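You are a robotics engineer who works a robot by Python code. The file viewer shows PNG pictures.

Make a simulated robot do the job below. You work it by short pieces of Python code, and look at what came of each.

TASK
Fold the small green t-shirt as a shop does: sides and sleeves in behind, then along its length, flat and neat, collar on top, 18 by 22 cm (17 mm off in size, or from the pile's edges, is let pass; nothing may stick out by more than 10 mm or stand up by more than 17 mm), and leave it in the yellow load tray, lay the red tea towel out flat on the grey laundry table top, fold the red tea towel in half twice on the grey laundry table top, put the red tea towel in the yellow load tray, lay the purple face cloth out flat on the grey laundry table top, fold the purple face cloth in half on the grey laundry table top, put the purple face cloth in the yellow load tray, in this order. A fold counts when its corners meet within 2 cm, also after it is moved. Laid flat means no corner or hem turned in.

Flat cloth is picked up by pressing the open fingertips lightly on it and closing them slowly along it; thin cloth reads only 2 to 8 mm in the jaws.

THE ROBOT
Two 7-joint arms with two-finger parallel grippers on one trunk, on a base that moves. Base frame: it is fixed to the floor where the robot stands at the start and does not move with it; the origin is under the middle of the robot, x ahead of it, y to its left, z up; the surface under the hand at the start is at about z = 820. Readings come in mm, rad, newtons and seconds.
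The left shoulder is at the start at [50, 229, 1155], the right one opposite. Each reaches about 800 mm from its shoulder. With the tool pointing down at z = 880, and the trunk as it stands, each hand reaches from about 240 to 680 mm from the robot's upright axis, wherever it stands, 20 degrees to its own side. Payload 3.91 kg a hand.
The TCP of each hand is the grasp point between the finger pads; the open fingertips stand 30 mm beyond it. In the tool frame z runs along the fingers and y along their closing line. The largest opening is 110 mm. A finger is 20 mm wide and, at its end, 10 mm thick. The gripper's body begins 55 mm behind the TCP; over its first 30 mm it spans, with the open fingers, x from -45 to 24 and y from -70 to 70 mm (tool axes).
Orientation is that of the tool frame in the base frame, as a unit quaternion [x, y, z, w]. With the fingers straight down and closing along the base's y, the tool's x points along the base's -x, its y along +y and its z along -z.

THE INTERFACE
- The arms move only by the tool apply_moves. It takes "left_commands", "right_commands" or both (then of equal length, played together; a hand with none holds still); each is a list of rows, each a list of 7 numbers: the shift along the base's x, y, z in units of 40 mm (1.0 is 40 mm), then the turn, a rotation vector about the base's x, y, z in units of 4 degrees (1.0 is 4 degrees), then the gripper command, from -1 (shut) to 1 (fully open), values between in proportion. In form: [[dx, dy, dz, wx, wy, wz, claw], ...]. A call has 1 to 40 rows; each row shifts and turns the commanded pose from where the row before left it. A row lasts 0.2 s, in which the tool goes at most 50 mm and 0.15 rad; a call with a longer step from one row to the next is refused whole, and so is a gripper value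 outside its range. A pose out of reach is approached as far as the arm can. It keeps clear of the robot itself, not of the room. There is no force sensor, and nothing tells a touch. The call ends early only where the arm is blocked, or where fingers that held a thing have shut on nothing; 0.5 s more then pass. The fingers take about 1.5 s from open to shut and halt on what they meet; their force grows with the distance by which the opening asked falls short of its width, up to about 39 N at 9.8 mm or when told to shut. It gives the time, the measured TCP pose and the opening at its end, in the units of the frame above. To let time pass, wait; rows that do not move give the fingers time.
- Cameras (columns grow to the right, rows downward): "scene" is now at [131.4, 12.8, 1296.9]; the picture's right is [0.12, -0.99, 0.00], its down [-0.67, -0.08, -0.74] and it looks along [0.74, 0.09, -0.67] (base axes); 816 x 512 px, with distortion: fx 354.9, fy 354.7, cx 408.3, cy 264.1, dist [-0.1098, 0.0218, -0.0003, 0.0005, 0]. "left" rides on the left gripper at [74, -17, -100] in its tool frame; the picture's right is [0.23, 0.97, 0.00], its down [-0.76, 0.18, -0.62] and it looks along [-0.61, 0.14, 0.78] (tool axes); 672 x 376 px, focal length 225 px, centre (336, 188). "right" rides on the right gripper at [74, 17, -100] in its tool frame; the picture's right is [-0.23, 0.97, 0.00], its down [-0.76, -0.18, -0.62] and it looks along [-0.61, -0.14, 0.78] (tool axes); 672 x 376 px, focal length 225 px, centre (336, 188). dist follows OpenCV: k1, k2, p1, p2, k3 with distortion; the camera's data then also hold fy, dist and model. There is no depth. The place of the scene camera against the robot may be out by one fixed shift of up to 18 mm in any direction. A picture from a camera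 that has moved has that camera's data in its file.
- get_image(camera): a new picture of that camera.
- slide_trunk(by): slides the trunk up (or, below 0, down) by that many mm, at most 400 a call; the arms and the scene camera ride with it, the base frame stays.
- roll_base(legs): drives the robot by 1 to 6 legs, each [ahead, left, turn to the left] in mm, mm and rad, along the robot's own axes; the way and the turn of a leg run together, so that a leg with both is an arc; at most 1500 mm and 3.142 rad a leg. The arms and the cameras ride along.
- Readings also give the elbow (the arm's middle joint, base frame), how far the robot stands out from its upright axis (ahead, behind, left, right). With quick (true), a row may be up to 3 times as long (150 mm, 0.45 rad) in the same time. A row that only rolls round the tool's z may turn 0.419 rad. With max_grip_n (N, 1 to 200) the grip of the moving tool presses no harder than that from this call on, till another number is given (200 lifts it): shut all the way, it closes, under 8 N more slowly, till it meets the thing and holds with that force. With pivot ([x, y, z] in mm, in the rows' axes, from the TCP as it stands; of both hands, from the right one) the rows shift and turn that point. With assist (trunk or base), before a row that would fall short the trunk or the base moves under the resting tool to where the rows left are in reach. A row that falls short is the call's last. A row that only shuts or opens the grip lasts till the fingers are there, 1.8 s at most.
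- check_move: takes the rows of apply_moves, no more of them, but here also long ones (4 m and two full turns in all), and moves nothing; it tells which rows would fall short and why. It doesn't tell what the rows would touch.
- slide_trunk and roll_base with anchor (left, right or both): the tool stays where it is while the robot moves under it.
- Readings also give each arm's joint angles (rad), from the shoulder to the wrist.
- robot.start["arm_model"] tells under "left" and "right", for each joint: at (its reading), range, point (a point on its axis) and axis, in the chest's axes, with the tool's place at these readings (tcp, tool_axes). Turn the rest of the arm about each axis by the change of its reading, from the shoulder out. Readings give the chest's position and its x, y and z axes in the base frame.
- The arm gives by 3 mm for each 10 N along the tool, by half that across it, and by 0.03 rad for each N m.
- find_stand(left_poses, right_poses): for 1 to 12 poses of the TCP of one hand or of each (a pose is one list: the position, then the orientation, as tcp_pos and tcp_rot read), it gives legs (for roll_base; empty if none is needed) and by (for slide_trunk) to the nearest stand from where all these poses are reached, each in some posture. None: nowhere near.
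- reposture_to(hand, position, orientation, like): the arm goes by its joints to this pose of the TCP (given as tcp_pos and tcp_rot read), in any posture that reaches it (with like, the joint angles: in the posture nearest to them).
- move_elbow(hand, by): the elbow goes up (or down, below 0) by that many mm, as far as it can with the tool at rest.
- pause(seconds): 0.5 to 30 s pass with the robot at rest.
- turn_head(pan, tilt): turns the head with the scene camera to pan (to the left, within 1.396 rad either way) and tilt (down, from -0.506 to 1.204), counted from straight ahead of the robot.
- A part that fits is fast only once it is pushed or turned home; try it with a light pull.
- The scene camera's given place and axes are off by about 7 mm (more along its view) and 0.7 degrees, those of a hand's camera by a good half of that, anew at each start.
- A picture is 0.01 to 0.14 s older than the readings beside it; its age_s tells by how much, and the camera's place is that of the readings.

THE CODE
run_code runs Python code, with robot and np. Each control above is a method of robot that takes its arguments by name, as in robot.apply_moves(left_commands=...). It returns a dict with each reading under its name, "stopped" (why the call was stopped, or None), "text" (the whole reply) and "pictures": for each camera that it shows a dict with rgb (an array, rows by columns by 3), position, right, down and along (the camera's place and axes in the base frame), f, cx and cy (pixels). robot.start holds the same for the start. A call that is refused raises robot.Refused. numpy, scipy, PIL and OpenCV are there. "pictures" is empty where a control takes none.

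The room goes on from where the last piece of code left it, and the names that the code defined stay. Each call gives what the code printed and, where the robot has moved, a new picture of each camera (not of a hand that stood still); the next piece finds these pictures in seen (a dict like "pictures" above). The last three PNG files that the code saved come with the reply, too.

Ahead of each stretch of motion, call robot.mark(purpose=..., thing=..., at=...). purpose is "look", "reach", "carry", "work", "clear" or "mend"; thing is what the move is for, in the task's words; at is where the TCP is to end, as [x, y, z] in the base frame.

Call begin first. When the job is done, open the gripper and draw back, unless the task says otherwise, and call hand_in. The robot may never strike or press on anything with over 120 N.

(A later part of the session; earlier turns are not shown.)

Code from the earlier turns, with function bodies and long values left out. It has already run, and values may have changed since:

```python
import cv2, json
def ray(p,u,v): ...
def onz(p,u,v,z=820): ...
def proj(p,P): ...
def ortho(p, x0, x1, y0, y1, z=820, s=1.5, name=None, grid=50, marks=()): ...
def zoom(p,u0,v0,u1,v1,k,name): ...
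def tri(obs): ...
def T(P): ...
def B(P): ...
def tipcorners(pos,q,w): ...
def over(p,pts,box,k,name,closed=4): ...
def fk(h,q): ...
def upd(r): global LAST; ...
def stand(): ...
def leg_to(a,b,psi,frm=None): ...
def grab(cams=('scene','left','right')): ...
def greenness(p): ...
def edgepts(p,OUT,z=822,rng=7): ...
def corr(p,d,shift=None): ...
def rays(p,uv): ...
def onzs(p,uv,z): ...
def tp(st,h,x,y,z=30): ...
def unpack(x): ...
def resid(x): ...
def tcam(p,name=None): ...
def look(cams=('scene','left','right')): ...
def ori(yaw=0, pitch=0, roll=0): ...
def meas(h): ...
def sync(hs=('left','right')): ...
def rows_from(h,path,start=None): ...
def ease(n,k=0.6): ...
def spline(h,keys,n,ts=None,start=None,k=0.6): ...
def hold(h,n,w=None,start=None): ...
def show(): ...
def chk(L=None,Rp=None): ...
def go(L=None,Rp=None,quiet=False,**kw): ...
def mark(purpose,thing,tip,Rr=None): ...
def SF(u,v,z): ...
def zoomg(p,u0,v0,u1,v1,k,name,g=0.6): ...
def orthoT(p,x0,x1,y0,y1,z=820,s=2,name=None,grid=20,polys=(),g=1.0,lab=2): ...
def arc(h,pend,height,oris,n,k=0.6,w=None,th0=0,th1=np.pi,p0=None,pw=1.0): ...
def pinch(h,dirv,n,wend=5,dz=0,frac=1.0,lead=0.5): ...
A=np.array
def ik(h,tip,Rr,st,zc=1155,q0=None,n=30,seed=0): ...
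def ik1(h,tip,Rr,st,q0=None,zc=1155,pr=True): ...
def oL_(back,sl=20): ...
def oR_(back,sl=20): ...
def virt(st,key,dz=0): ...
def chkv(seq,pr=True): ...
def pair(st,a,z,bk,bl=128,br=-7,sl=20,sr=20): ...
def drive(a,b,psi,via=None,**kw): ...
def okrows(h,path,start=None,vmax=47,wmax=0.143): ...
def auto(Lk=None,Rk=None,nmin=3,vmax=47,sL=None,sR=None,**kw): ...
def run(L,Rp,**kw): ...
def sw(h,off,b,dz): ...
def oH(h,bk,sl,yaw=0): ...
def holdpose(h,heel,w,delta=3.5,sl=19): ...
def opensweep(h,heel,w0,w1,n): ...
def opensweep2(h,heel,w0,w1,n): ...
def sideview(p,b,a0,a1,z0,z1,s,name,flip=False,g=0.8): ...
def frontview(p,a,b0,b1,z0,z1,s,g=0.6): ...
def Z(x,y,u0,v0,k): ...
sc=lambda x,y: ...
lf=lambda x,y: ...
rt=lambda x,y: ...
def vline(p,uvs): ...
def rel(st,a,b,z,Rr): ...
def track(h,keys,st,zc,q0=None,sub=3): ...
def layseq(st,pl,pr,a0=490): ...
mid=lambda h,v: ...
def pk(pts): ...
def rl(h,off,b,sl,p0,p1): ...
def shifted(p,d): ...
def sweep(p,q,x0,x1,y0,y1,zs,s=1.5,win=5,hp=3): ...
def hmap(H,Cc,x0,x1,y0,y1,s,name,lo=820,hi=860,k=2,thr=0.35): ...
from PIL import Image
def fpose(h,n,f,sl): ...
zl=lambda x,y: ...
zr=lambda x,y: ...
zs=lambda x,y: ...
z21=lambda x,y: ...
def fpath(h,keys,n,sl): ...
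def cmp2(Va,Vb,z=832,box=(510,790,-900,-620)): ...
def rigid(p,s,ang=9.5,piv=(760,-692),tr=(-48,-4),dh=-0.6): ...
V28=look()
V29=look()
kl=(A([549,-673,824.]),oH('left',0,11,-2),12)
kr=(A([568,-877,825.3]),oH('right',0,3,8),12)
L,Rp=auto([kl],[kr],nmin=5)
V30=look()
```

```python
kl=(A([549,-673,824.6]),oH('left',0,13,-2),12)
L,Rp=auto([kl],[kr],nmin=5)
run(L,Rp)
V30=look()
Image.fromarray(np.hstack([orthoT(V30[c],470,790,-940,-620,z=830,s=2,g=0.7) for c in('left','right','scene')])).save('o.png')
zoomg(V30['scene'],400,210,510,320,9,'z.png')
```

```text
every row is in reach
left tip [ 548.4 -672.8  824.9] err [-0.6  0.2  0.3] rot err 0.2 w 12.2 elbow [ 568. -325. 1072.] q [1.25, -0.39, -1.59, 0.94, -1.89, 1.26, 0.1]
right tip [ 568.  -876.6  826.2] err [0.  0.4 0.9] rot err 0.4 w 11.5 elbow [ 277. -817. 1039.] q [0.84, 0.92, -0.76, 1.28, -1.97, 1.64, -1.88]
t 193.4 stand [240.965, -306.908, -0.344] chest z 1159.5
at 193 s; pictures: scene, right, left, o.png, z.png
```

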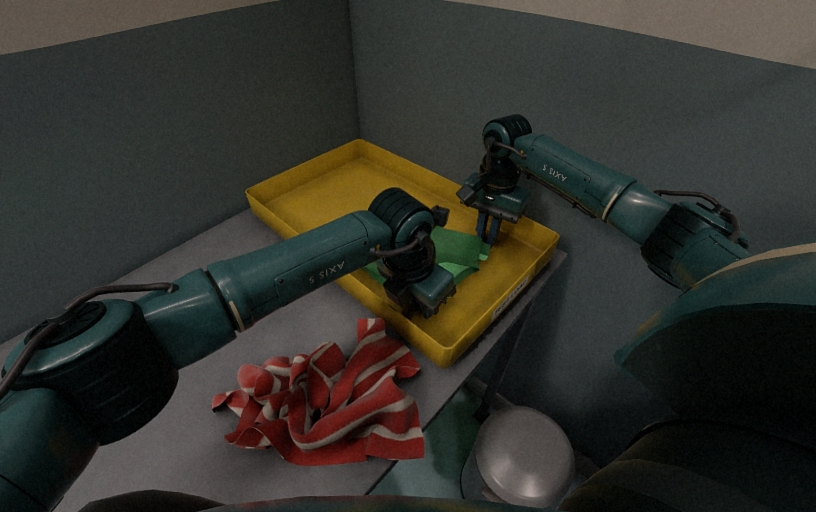

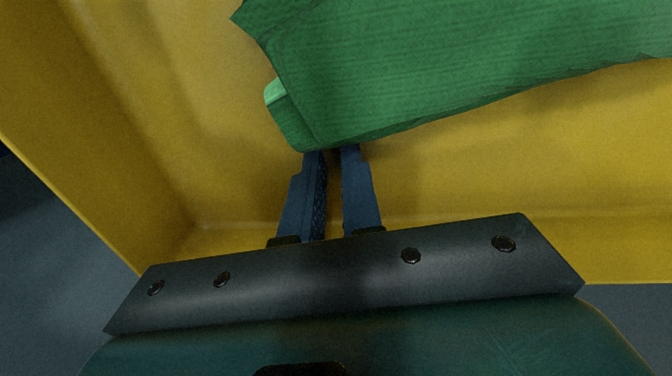

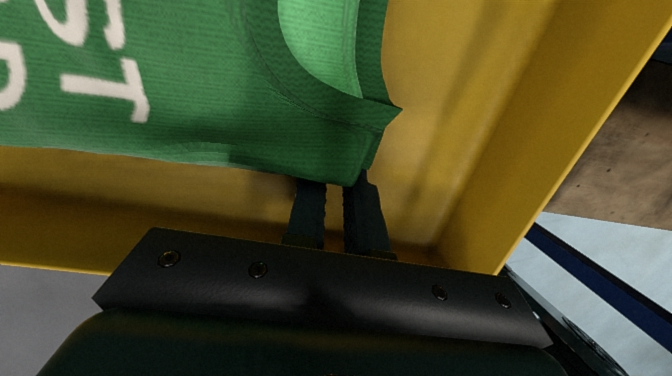

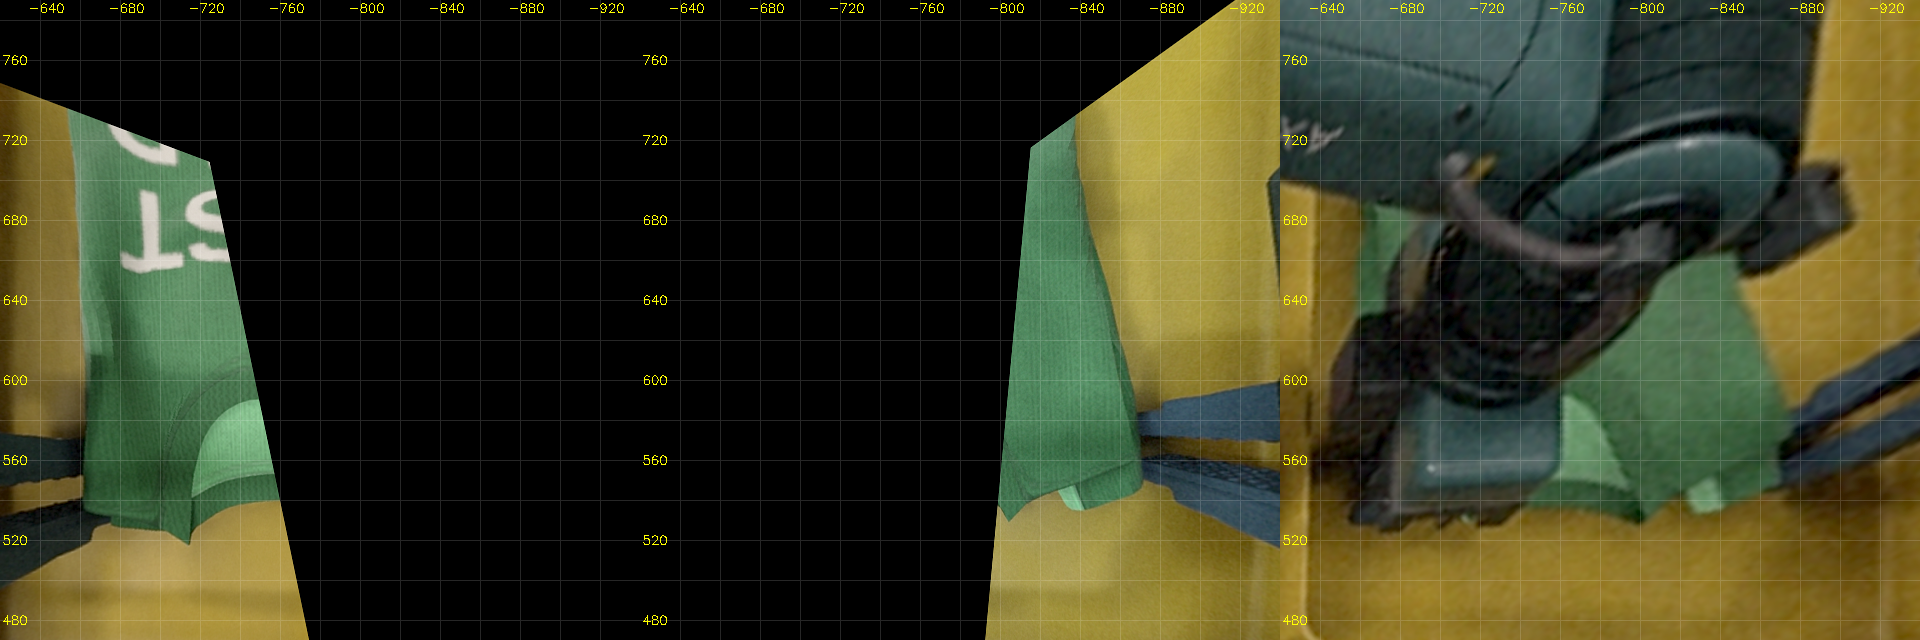

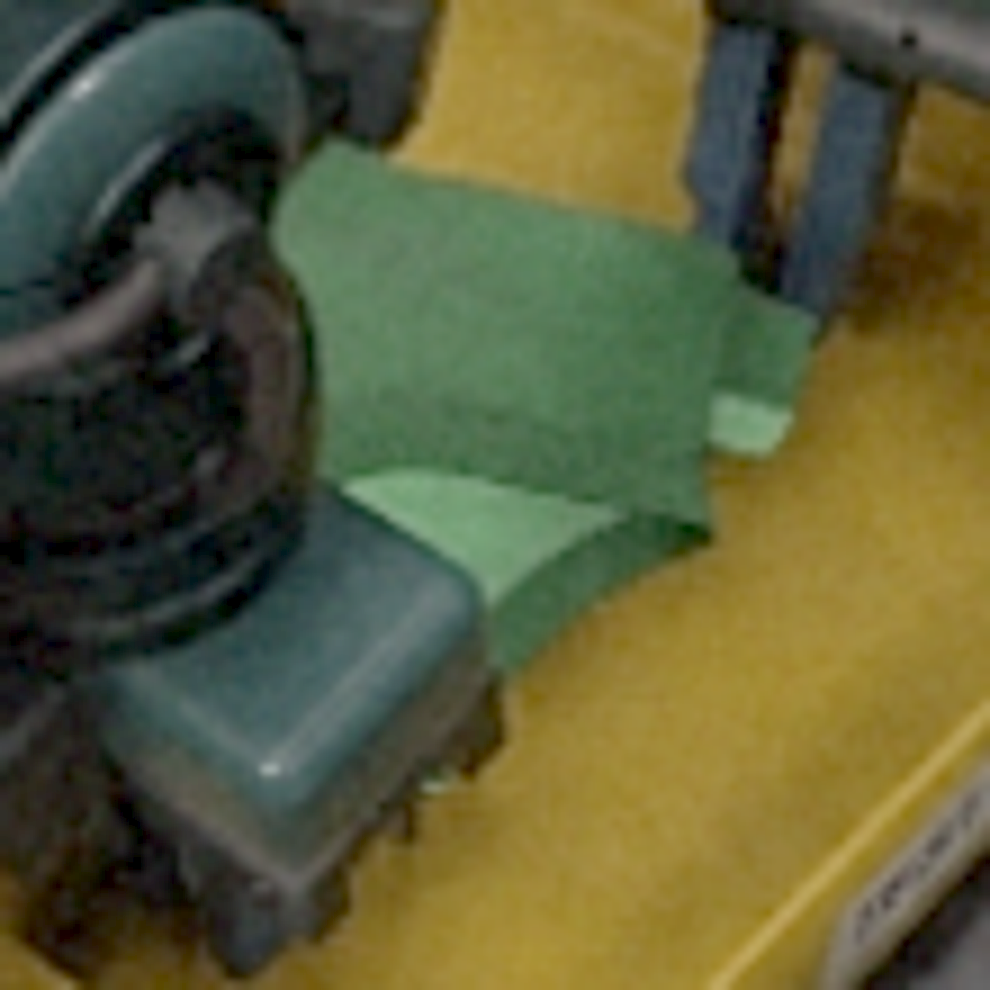

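```python
kl=(A([549,-676,825.4]),oH('left',0,14.5,-2),12);kr=(A([566,-862,827.8]),oH('right',0,4,6),12)
L,Rp=auto([(A([549,-673,825.2]),oH('left',0,13,-2),12),kl],[(A([568,-877,827.8]),oH('right',0,3,8),12),kr],nmin=5,ts=[0.3,1])
run(L,Rp)
V31=look()
Image.fromarray(np.hstack([orthoT(V31[c],470,790,-940,-600,z=830,s=1.9,g=0.7) for c in('left','right','scene')])).save('o.png')
zoomg(V31['scene'],400,210,510,320,9,'z.png')
Image.fromarray(np.hstack([orthoT(v['scene'],400,1060,-1010,-570,z=871,s=1.4,g=0.7) for v in(V28,V31)])).save('t.png')
```

```text
every row is in reach
left tip [ 549.1 -675.2  824.9] err [ 0.1  0.8 -0.5] rot err 0.3 w 12.2 elbow [ 570. -322. 1070.] q [1.25, -0.38, -1.59, 0.96, -1.9, 1.24, 0.1]
right tip [ 565.5 -860.7  826.4] err [-0.5  1.3 -1.4] rot err 0.3 w 11.5 elbow [ 273. -817. 1037.] q [0.82, 0.93, -0.76, 1.33, -1.95, 1.65, -1.81]
t 194.8 stand [240.965, -306.908, -0.344] chest z 1159.5
at 196 s; pictures: scene, right, o.png, z.png, t.png
```

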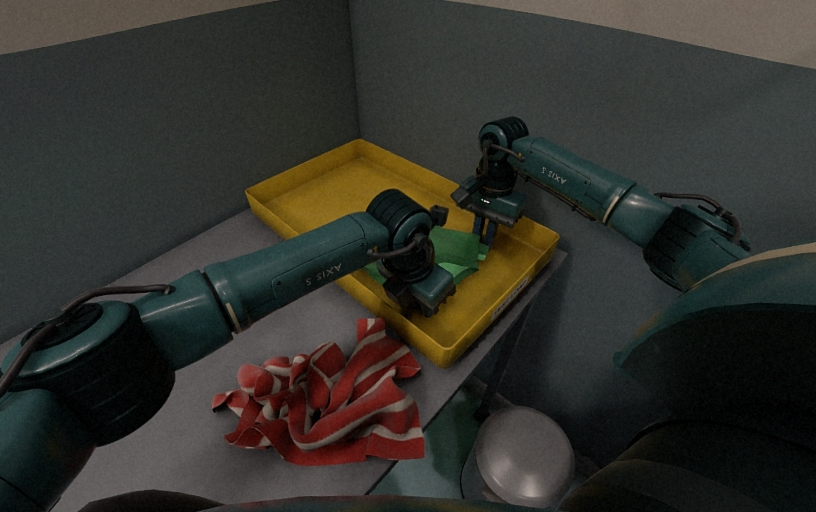

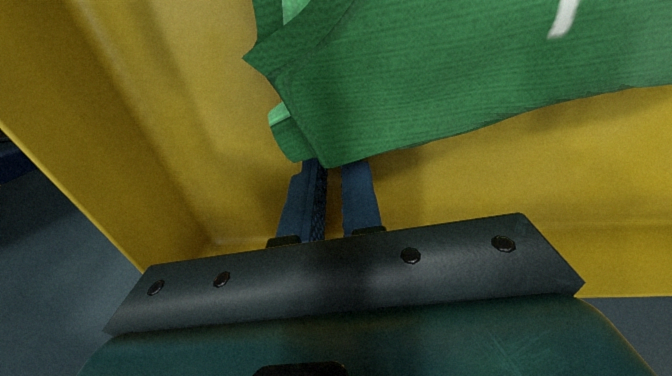

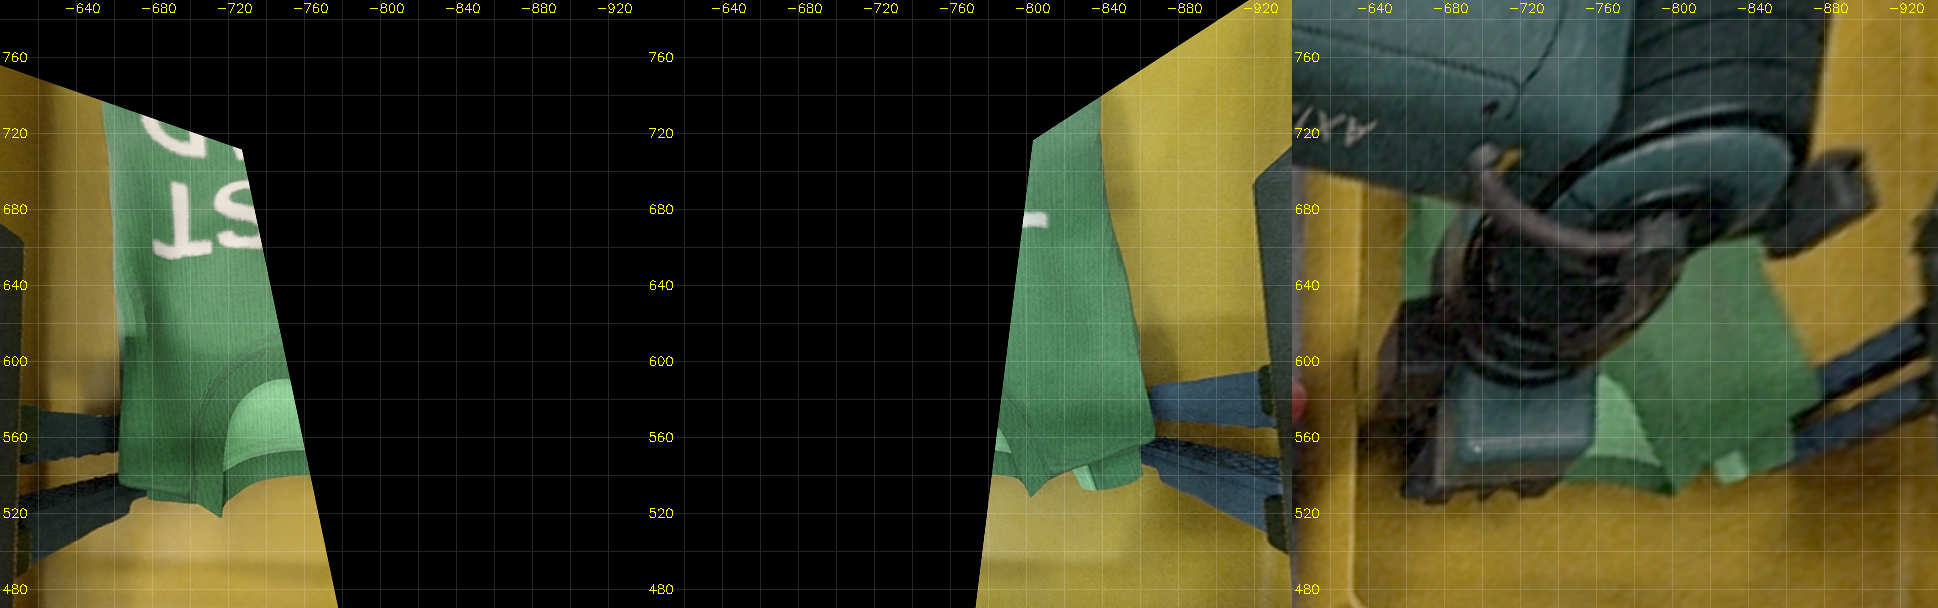

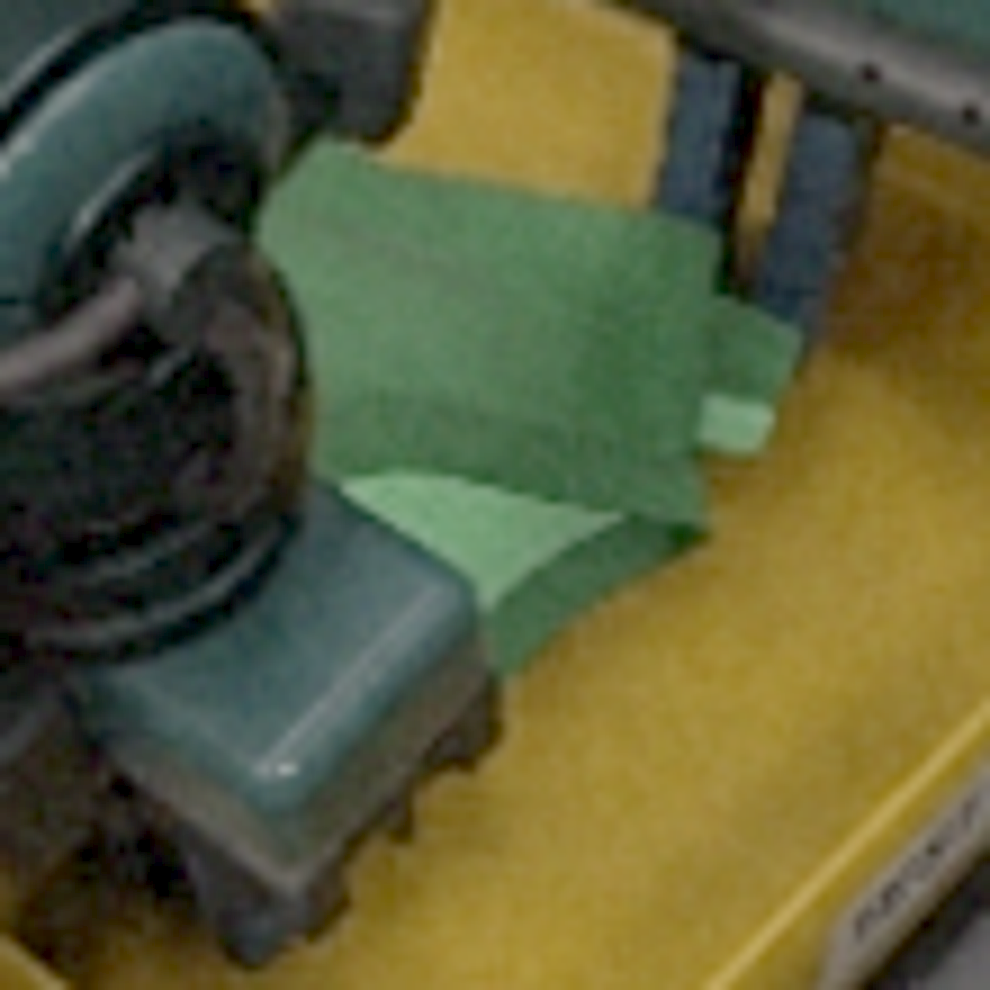

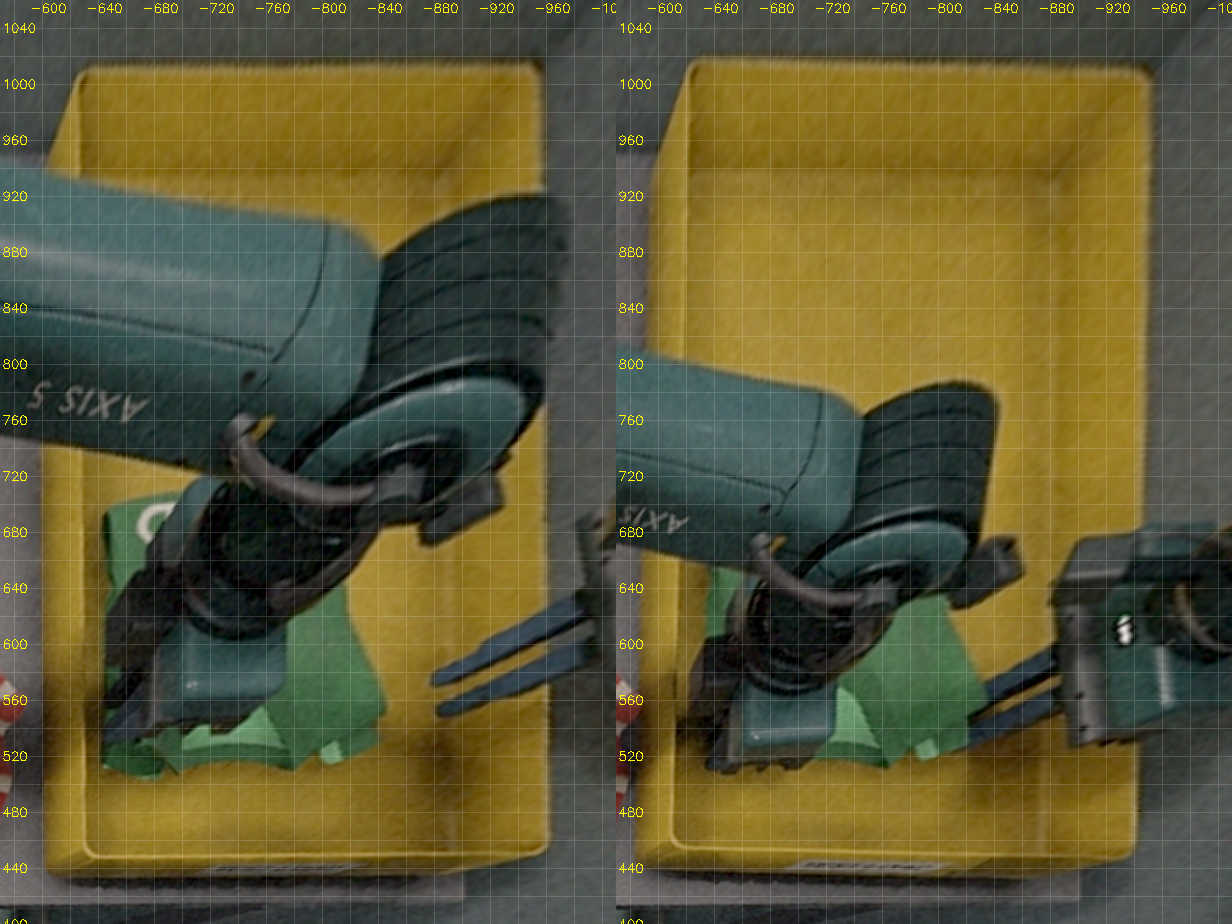

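```python
Lk=[(A([548,-677,837.]),oH('left',0,16,-2),12),(A([547,-693,840.]),oH('left',0,23,0),12)]
Rk=[(A([564,-861,838.5]),oH('right',0,5,6),12),(A([560,-843,839.5]),oH('right',0,8,5),12)]
L,Rp=auto(Lk,Rk,nmin=7)
run(L,Rp)
V32=look()
Image.fromarray(np.hstack([orthoT(V32[c],470,790,-940,-600,z=830,s=1.9,g=0.7) for c in('left','right','scene')])).save('o.png')
zoomg(V32['scene'],400,210,510,320,9,'z.png')
```

```text
every row is in reach
left tip [ 546.5 -692.8  839.6] err [-0.5  0.2 -0.4] rot err 0.1 w 12.2 elbow [ 582. -309. 1066.] q [1.24, -0.32, -1.57, 1.08, -1.98, 1.12, 0.2]
right tip [ 559.9 -841.6  838.6] err [-0.1  1.4 -0.9] rot err 0.2 w 11.5 elbow [ 267. -819. 1039.] q [0.81, 0.95, -0.73, 1.38, -1.87, 1.69, -1.76]
t 197.6 stand [240.965, -306.908, -0.344] chest z 1159.5
at 198 s; pictures: scene, right, left, o.png, z.png
```

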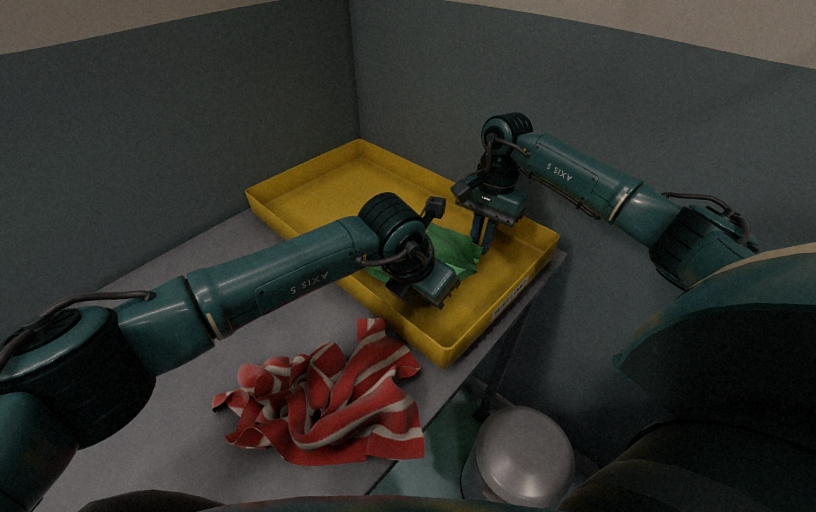

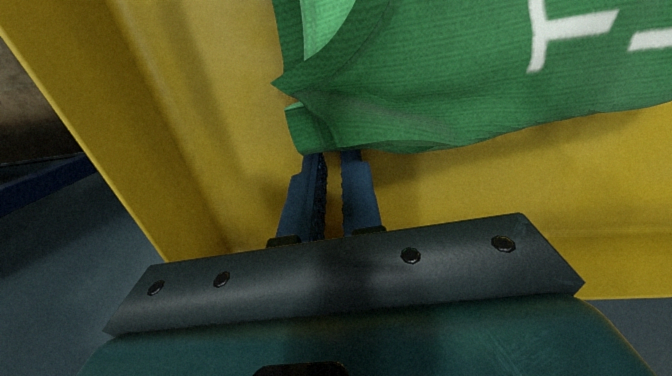

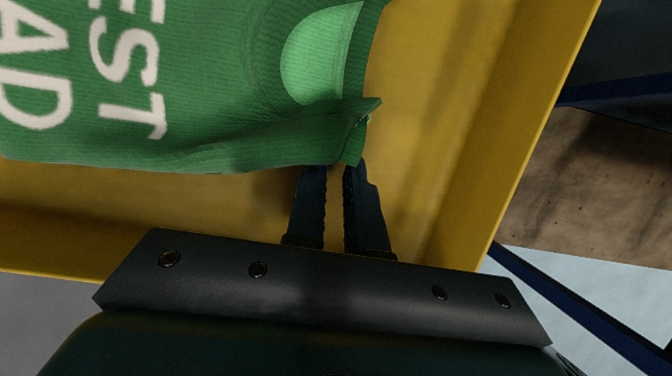

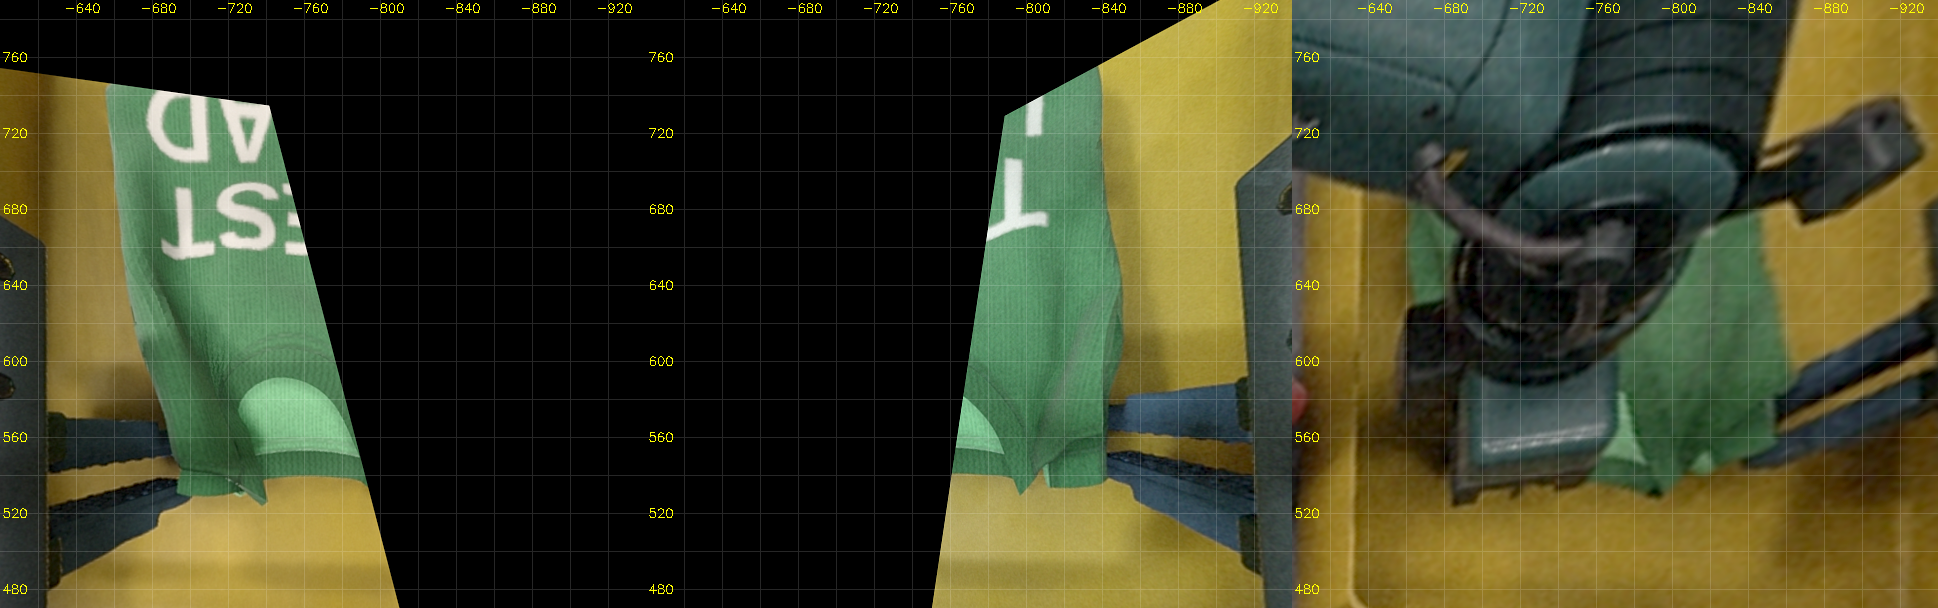

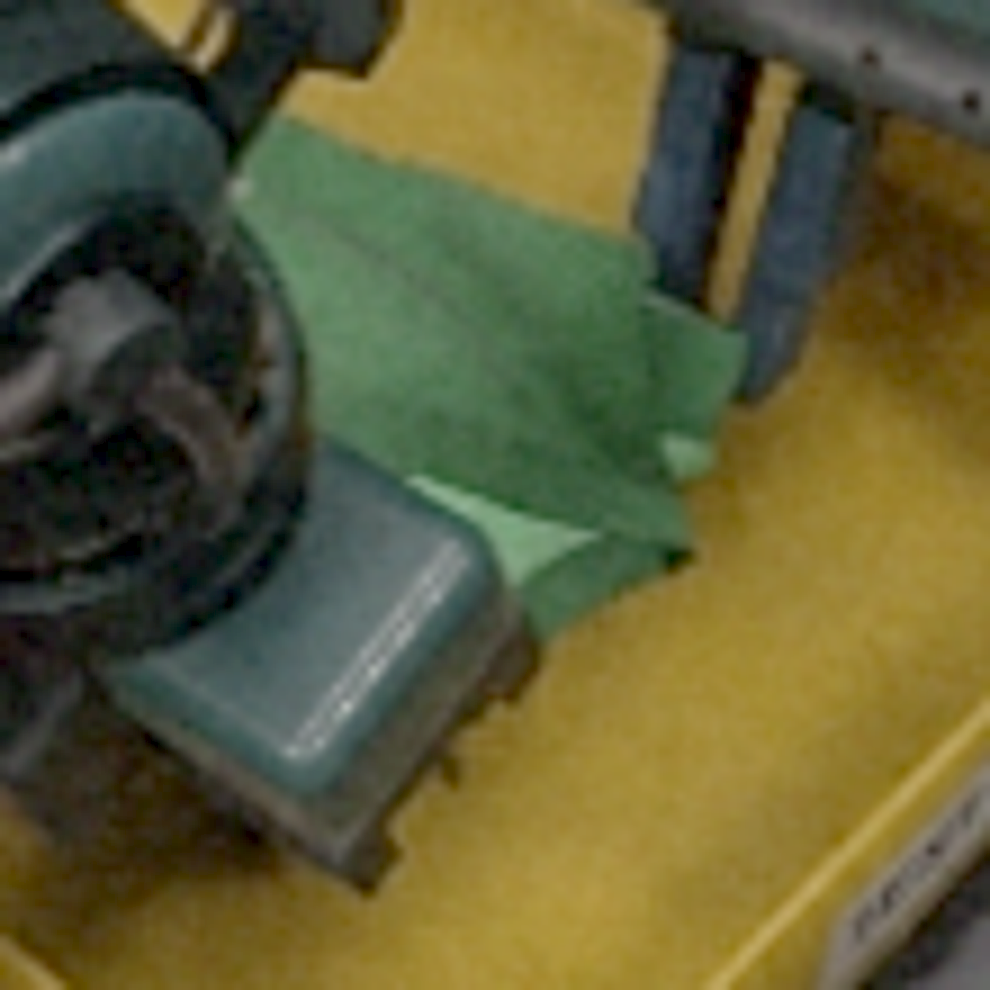

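```python
zoomg(V32['right'],250,50,450,200,6,'zr.png',g=0.45)
zoomg(V32['left'],240,60,420,210,6,'zl.png',g=0.45)
zs=lambda x,y:(V32['scene'],*Z(x,y,400,210,9))
print(tri([(V32['right'],302,154),zs(748,335)]))
print(tri([(V32['right'],285,110),zs(712,465)]))
print(tri([(V32['right'],272,84),zs(692,553)]))
print(tri([(V32['right'],335,150),zs(640,240)]))
zoomg(V32['scene'],440,220,510,300,13,'z.png',g=0.5)
```

```text
(array([ 544.8, -832.2,  853.9]), [array([ 0.7, -1.2]), array([ 0.4, -0.2])])
(array([ 536.7, -810.9,  837.6]), [array([ 0.4, -0.6]), array([ 0.2, -0.1])])
(array([ 530.2, -797.2,  827.3]), [array([ 0.6, -0.9]), array([ 0.3, -0.1])])
(array([ 566.3, -823.8,  872.6]), [array([ 3.2, -4.6]), array([ 1.4, -0.4])])
at 198 s; pictures: zr.png, zl.png, z.png
```

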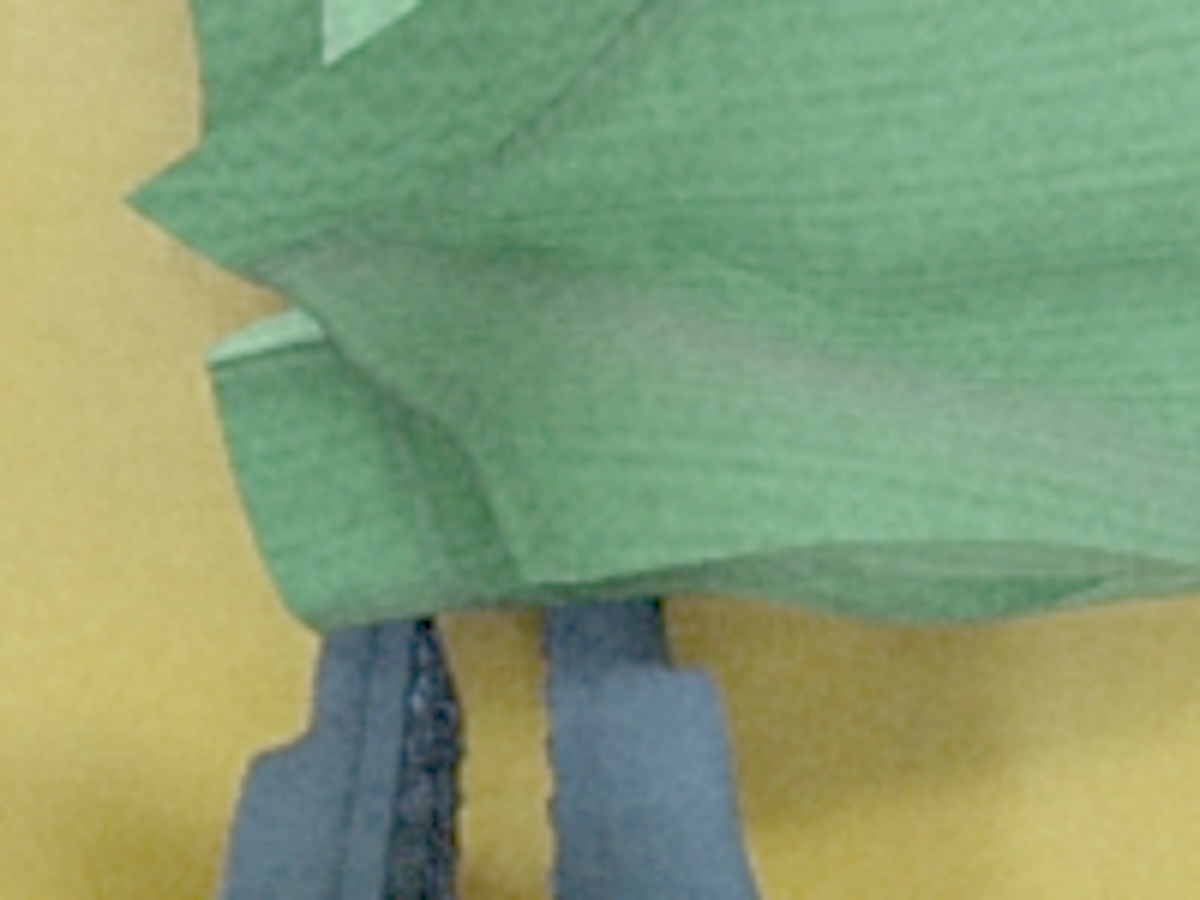

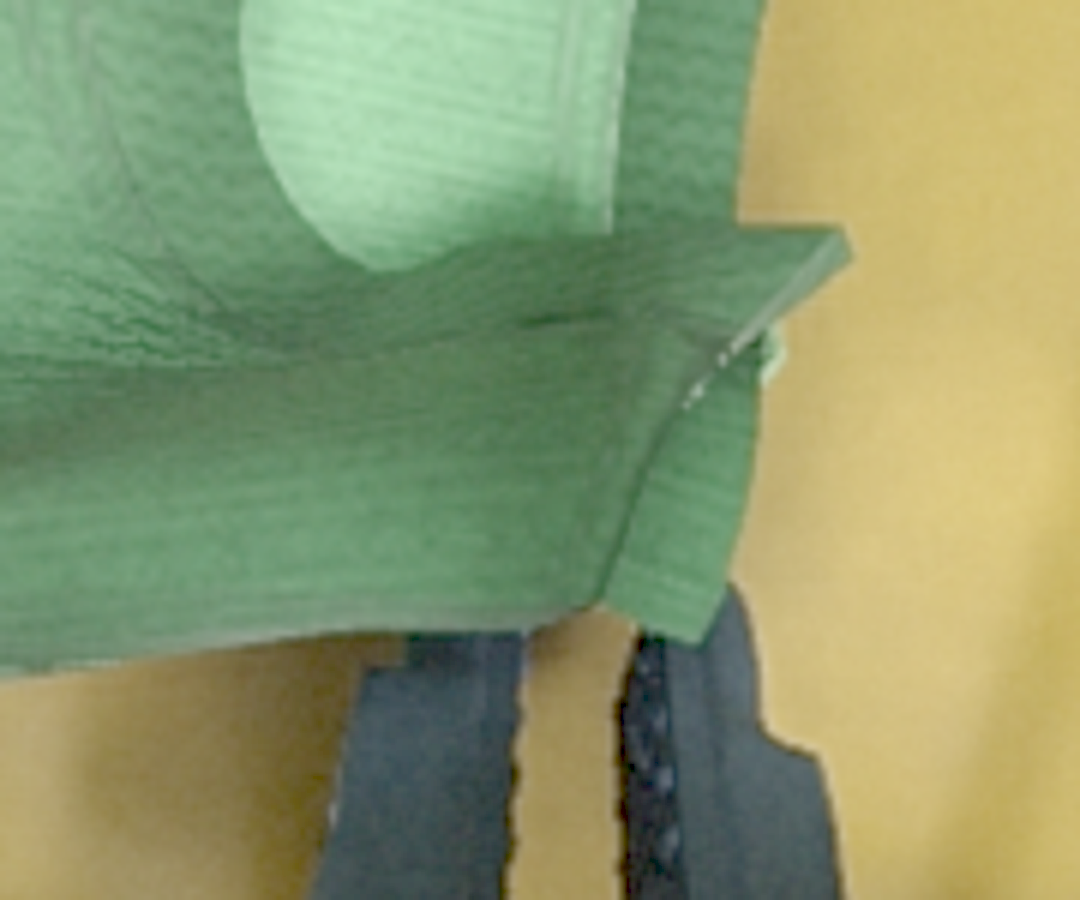

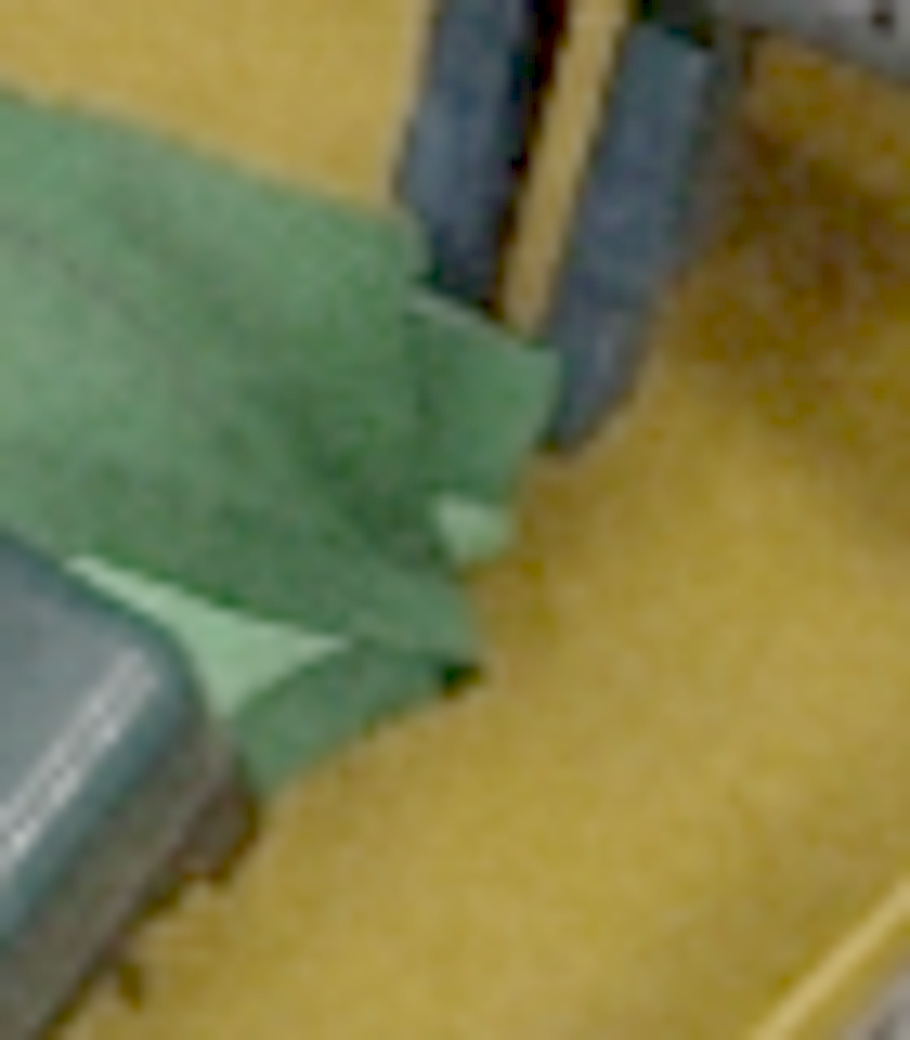

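```python
im=np.array(Image.open('z.png'))
for P,c in [((549,-845,827),(255,0,0)),((548,-832,827),(255,0,255)),((547,-820,827),(0,0,255)),((546,-800,827),(0,255,255)),((543,-765,827),(255,255,255)),((543,-765,850),(255,255,0))]:
    u,v=proj(V32['scene'],P)[0];cv2.circle(im,(int((u-440+0.5)*13),int((v-220+0.5)*13)),7,c,2)
Image.fromarray(im).save('z2.png')
# back neck height from both hand cameras
for z in (826,836,846,856):
    print(z,[np.round(onz(V32['left'],361,60,z)),np.round(onz(V32['right'],281,55,z))])
a=orthoT(V32['left'],500,640,-860,-680,z=830,s=4,g=0.5,grid=10);b=orthoT(V32['right'],500,640,-860,-680,z=830,s=4,g=0.5,grid=10)
Image.fromarray(np.hstack([a,b])).save('o.png')
```

```text
826 [array([ 543., -760.,  826.]), array([ 539., -784.,  826.])]
836 [array([ 544., -757.,  836.]), array([ 541., -784.,  836.])]
846 [array([ 546., -754.,  846.]), array([ 543., -785.,  846.])]
856 [array([ 547., -751.,  856.]), array([ 546., -785.,  856.])]
at 198 s; pictures: z2.png, o.png
```

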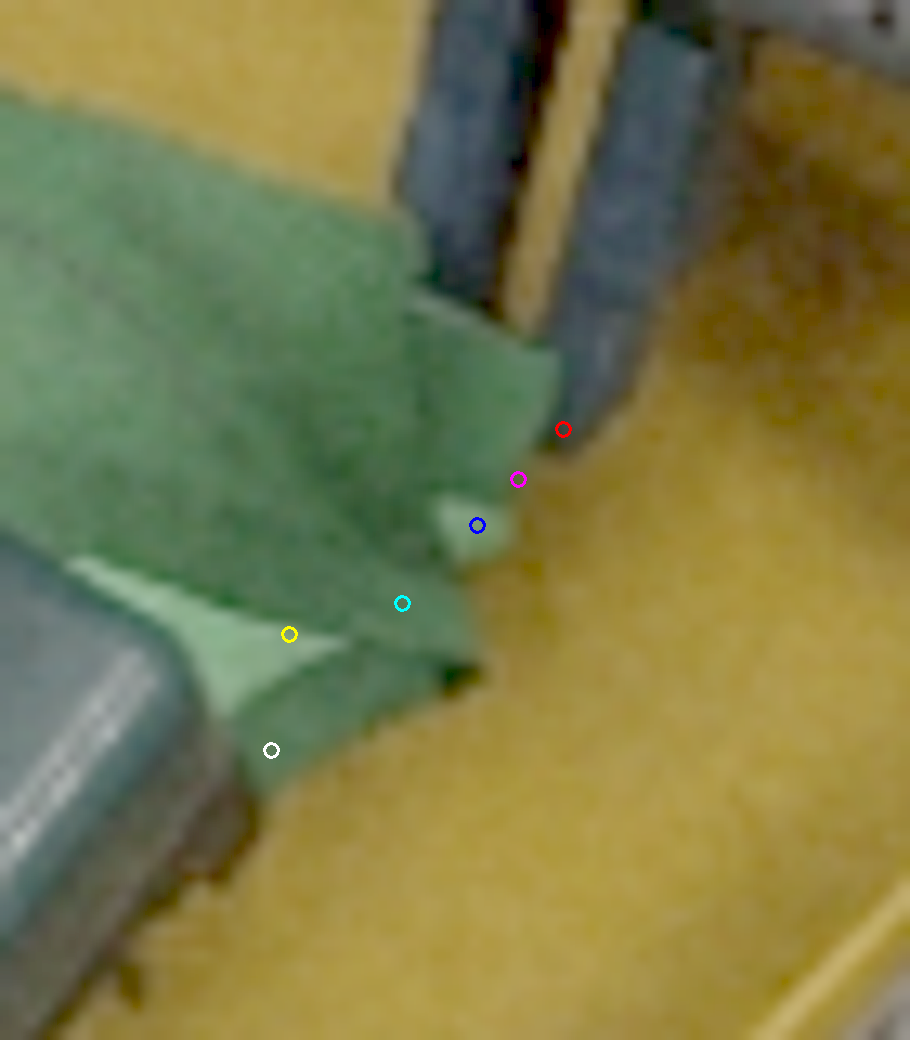

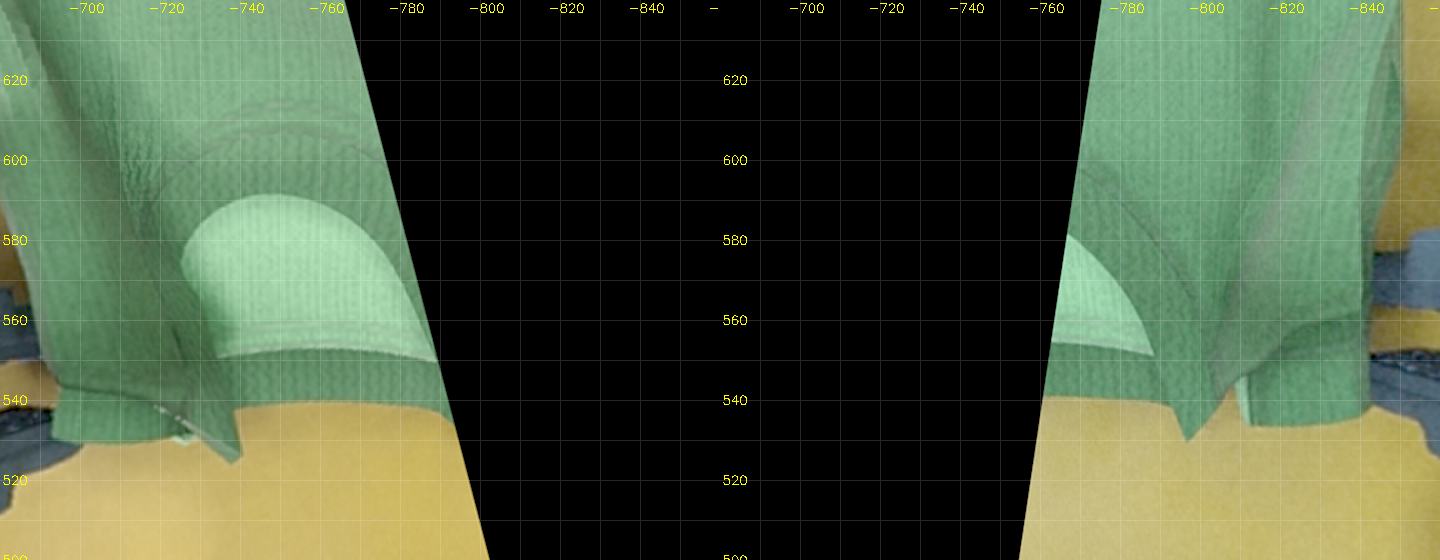

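```python
L,Rp=auto([(A([547,-691,828.5]),oH('left',0,23,0),12)],[(A([560,-845,830.]),oH('right',0,8,5),12)],nmin=4)
run(L,Rp)
V33=look()
zoomg(V33['right'],250,50,450,200,6,'zr.png',g=0.45)
zoomg(V33['left'],240,60,420,210,6,'zl.png',g=0.45)
zoomg(V33['scene'],440,220,510,300,13,'z.png',g=0.5)
```

```text
every row is in reach
left tip [ 546.4 -690.8  828.4] err [-0.6  0.2 -0.1] rot err 0.1 w 12.2 elbow [ 581. -308. 1060.] q [1.22, -0.31, -1.59, 1.08, -1.98, 1.1, 0.2]
right tip [ 559.8 -843.7  828.9] err [-0.2  1.3 -1.1] rot err 0.2 w 11.5 elbow [ 267. -817. 1036.] q [0.8, 0.95, -0.73, 1.36, -1.88, 1.66, -1.77]
t 198.8 stand [240.965, -306.908, -0.344] chest z 1159.5
at 200 s; pictures: scene, right, left, zr.png, zl.png, z.png
```

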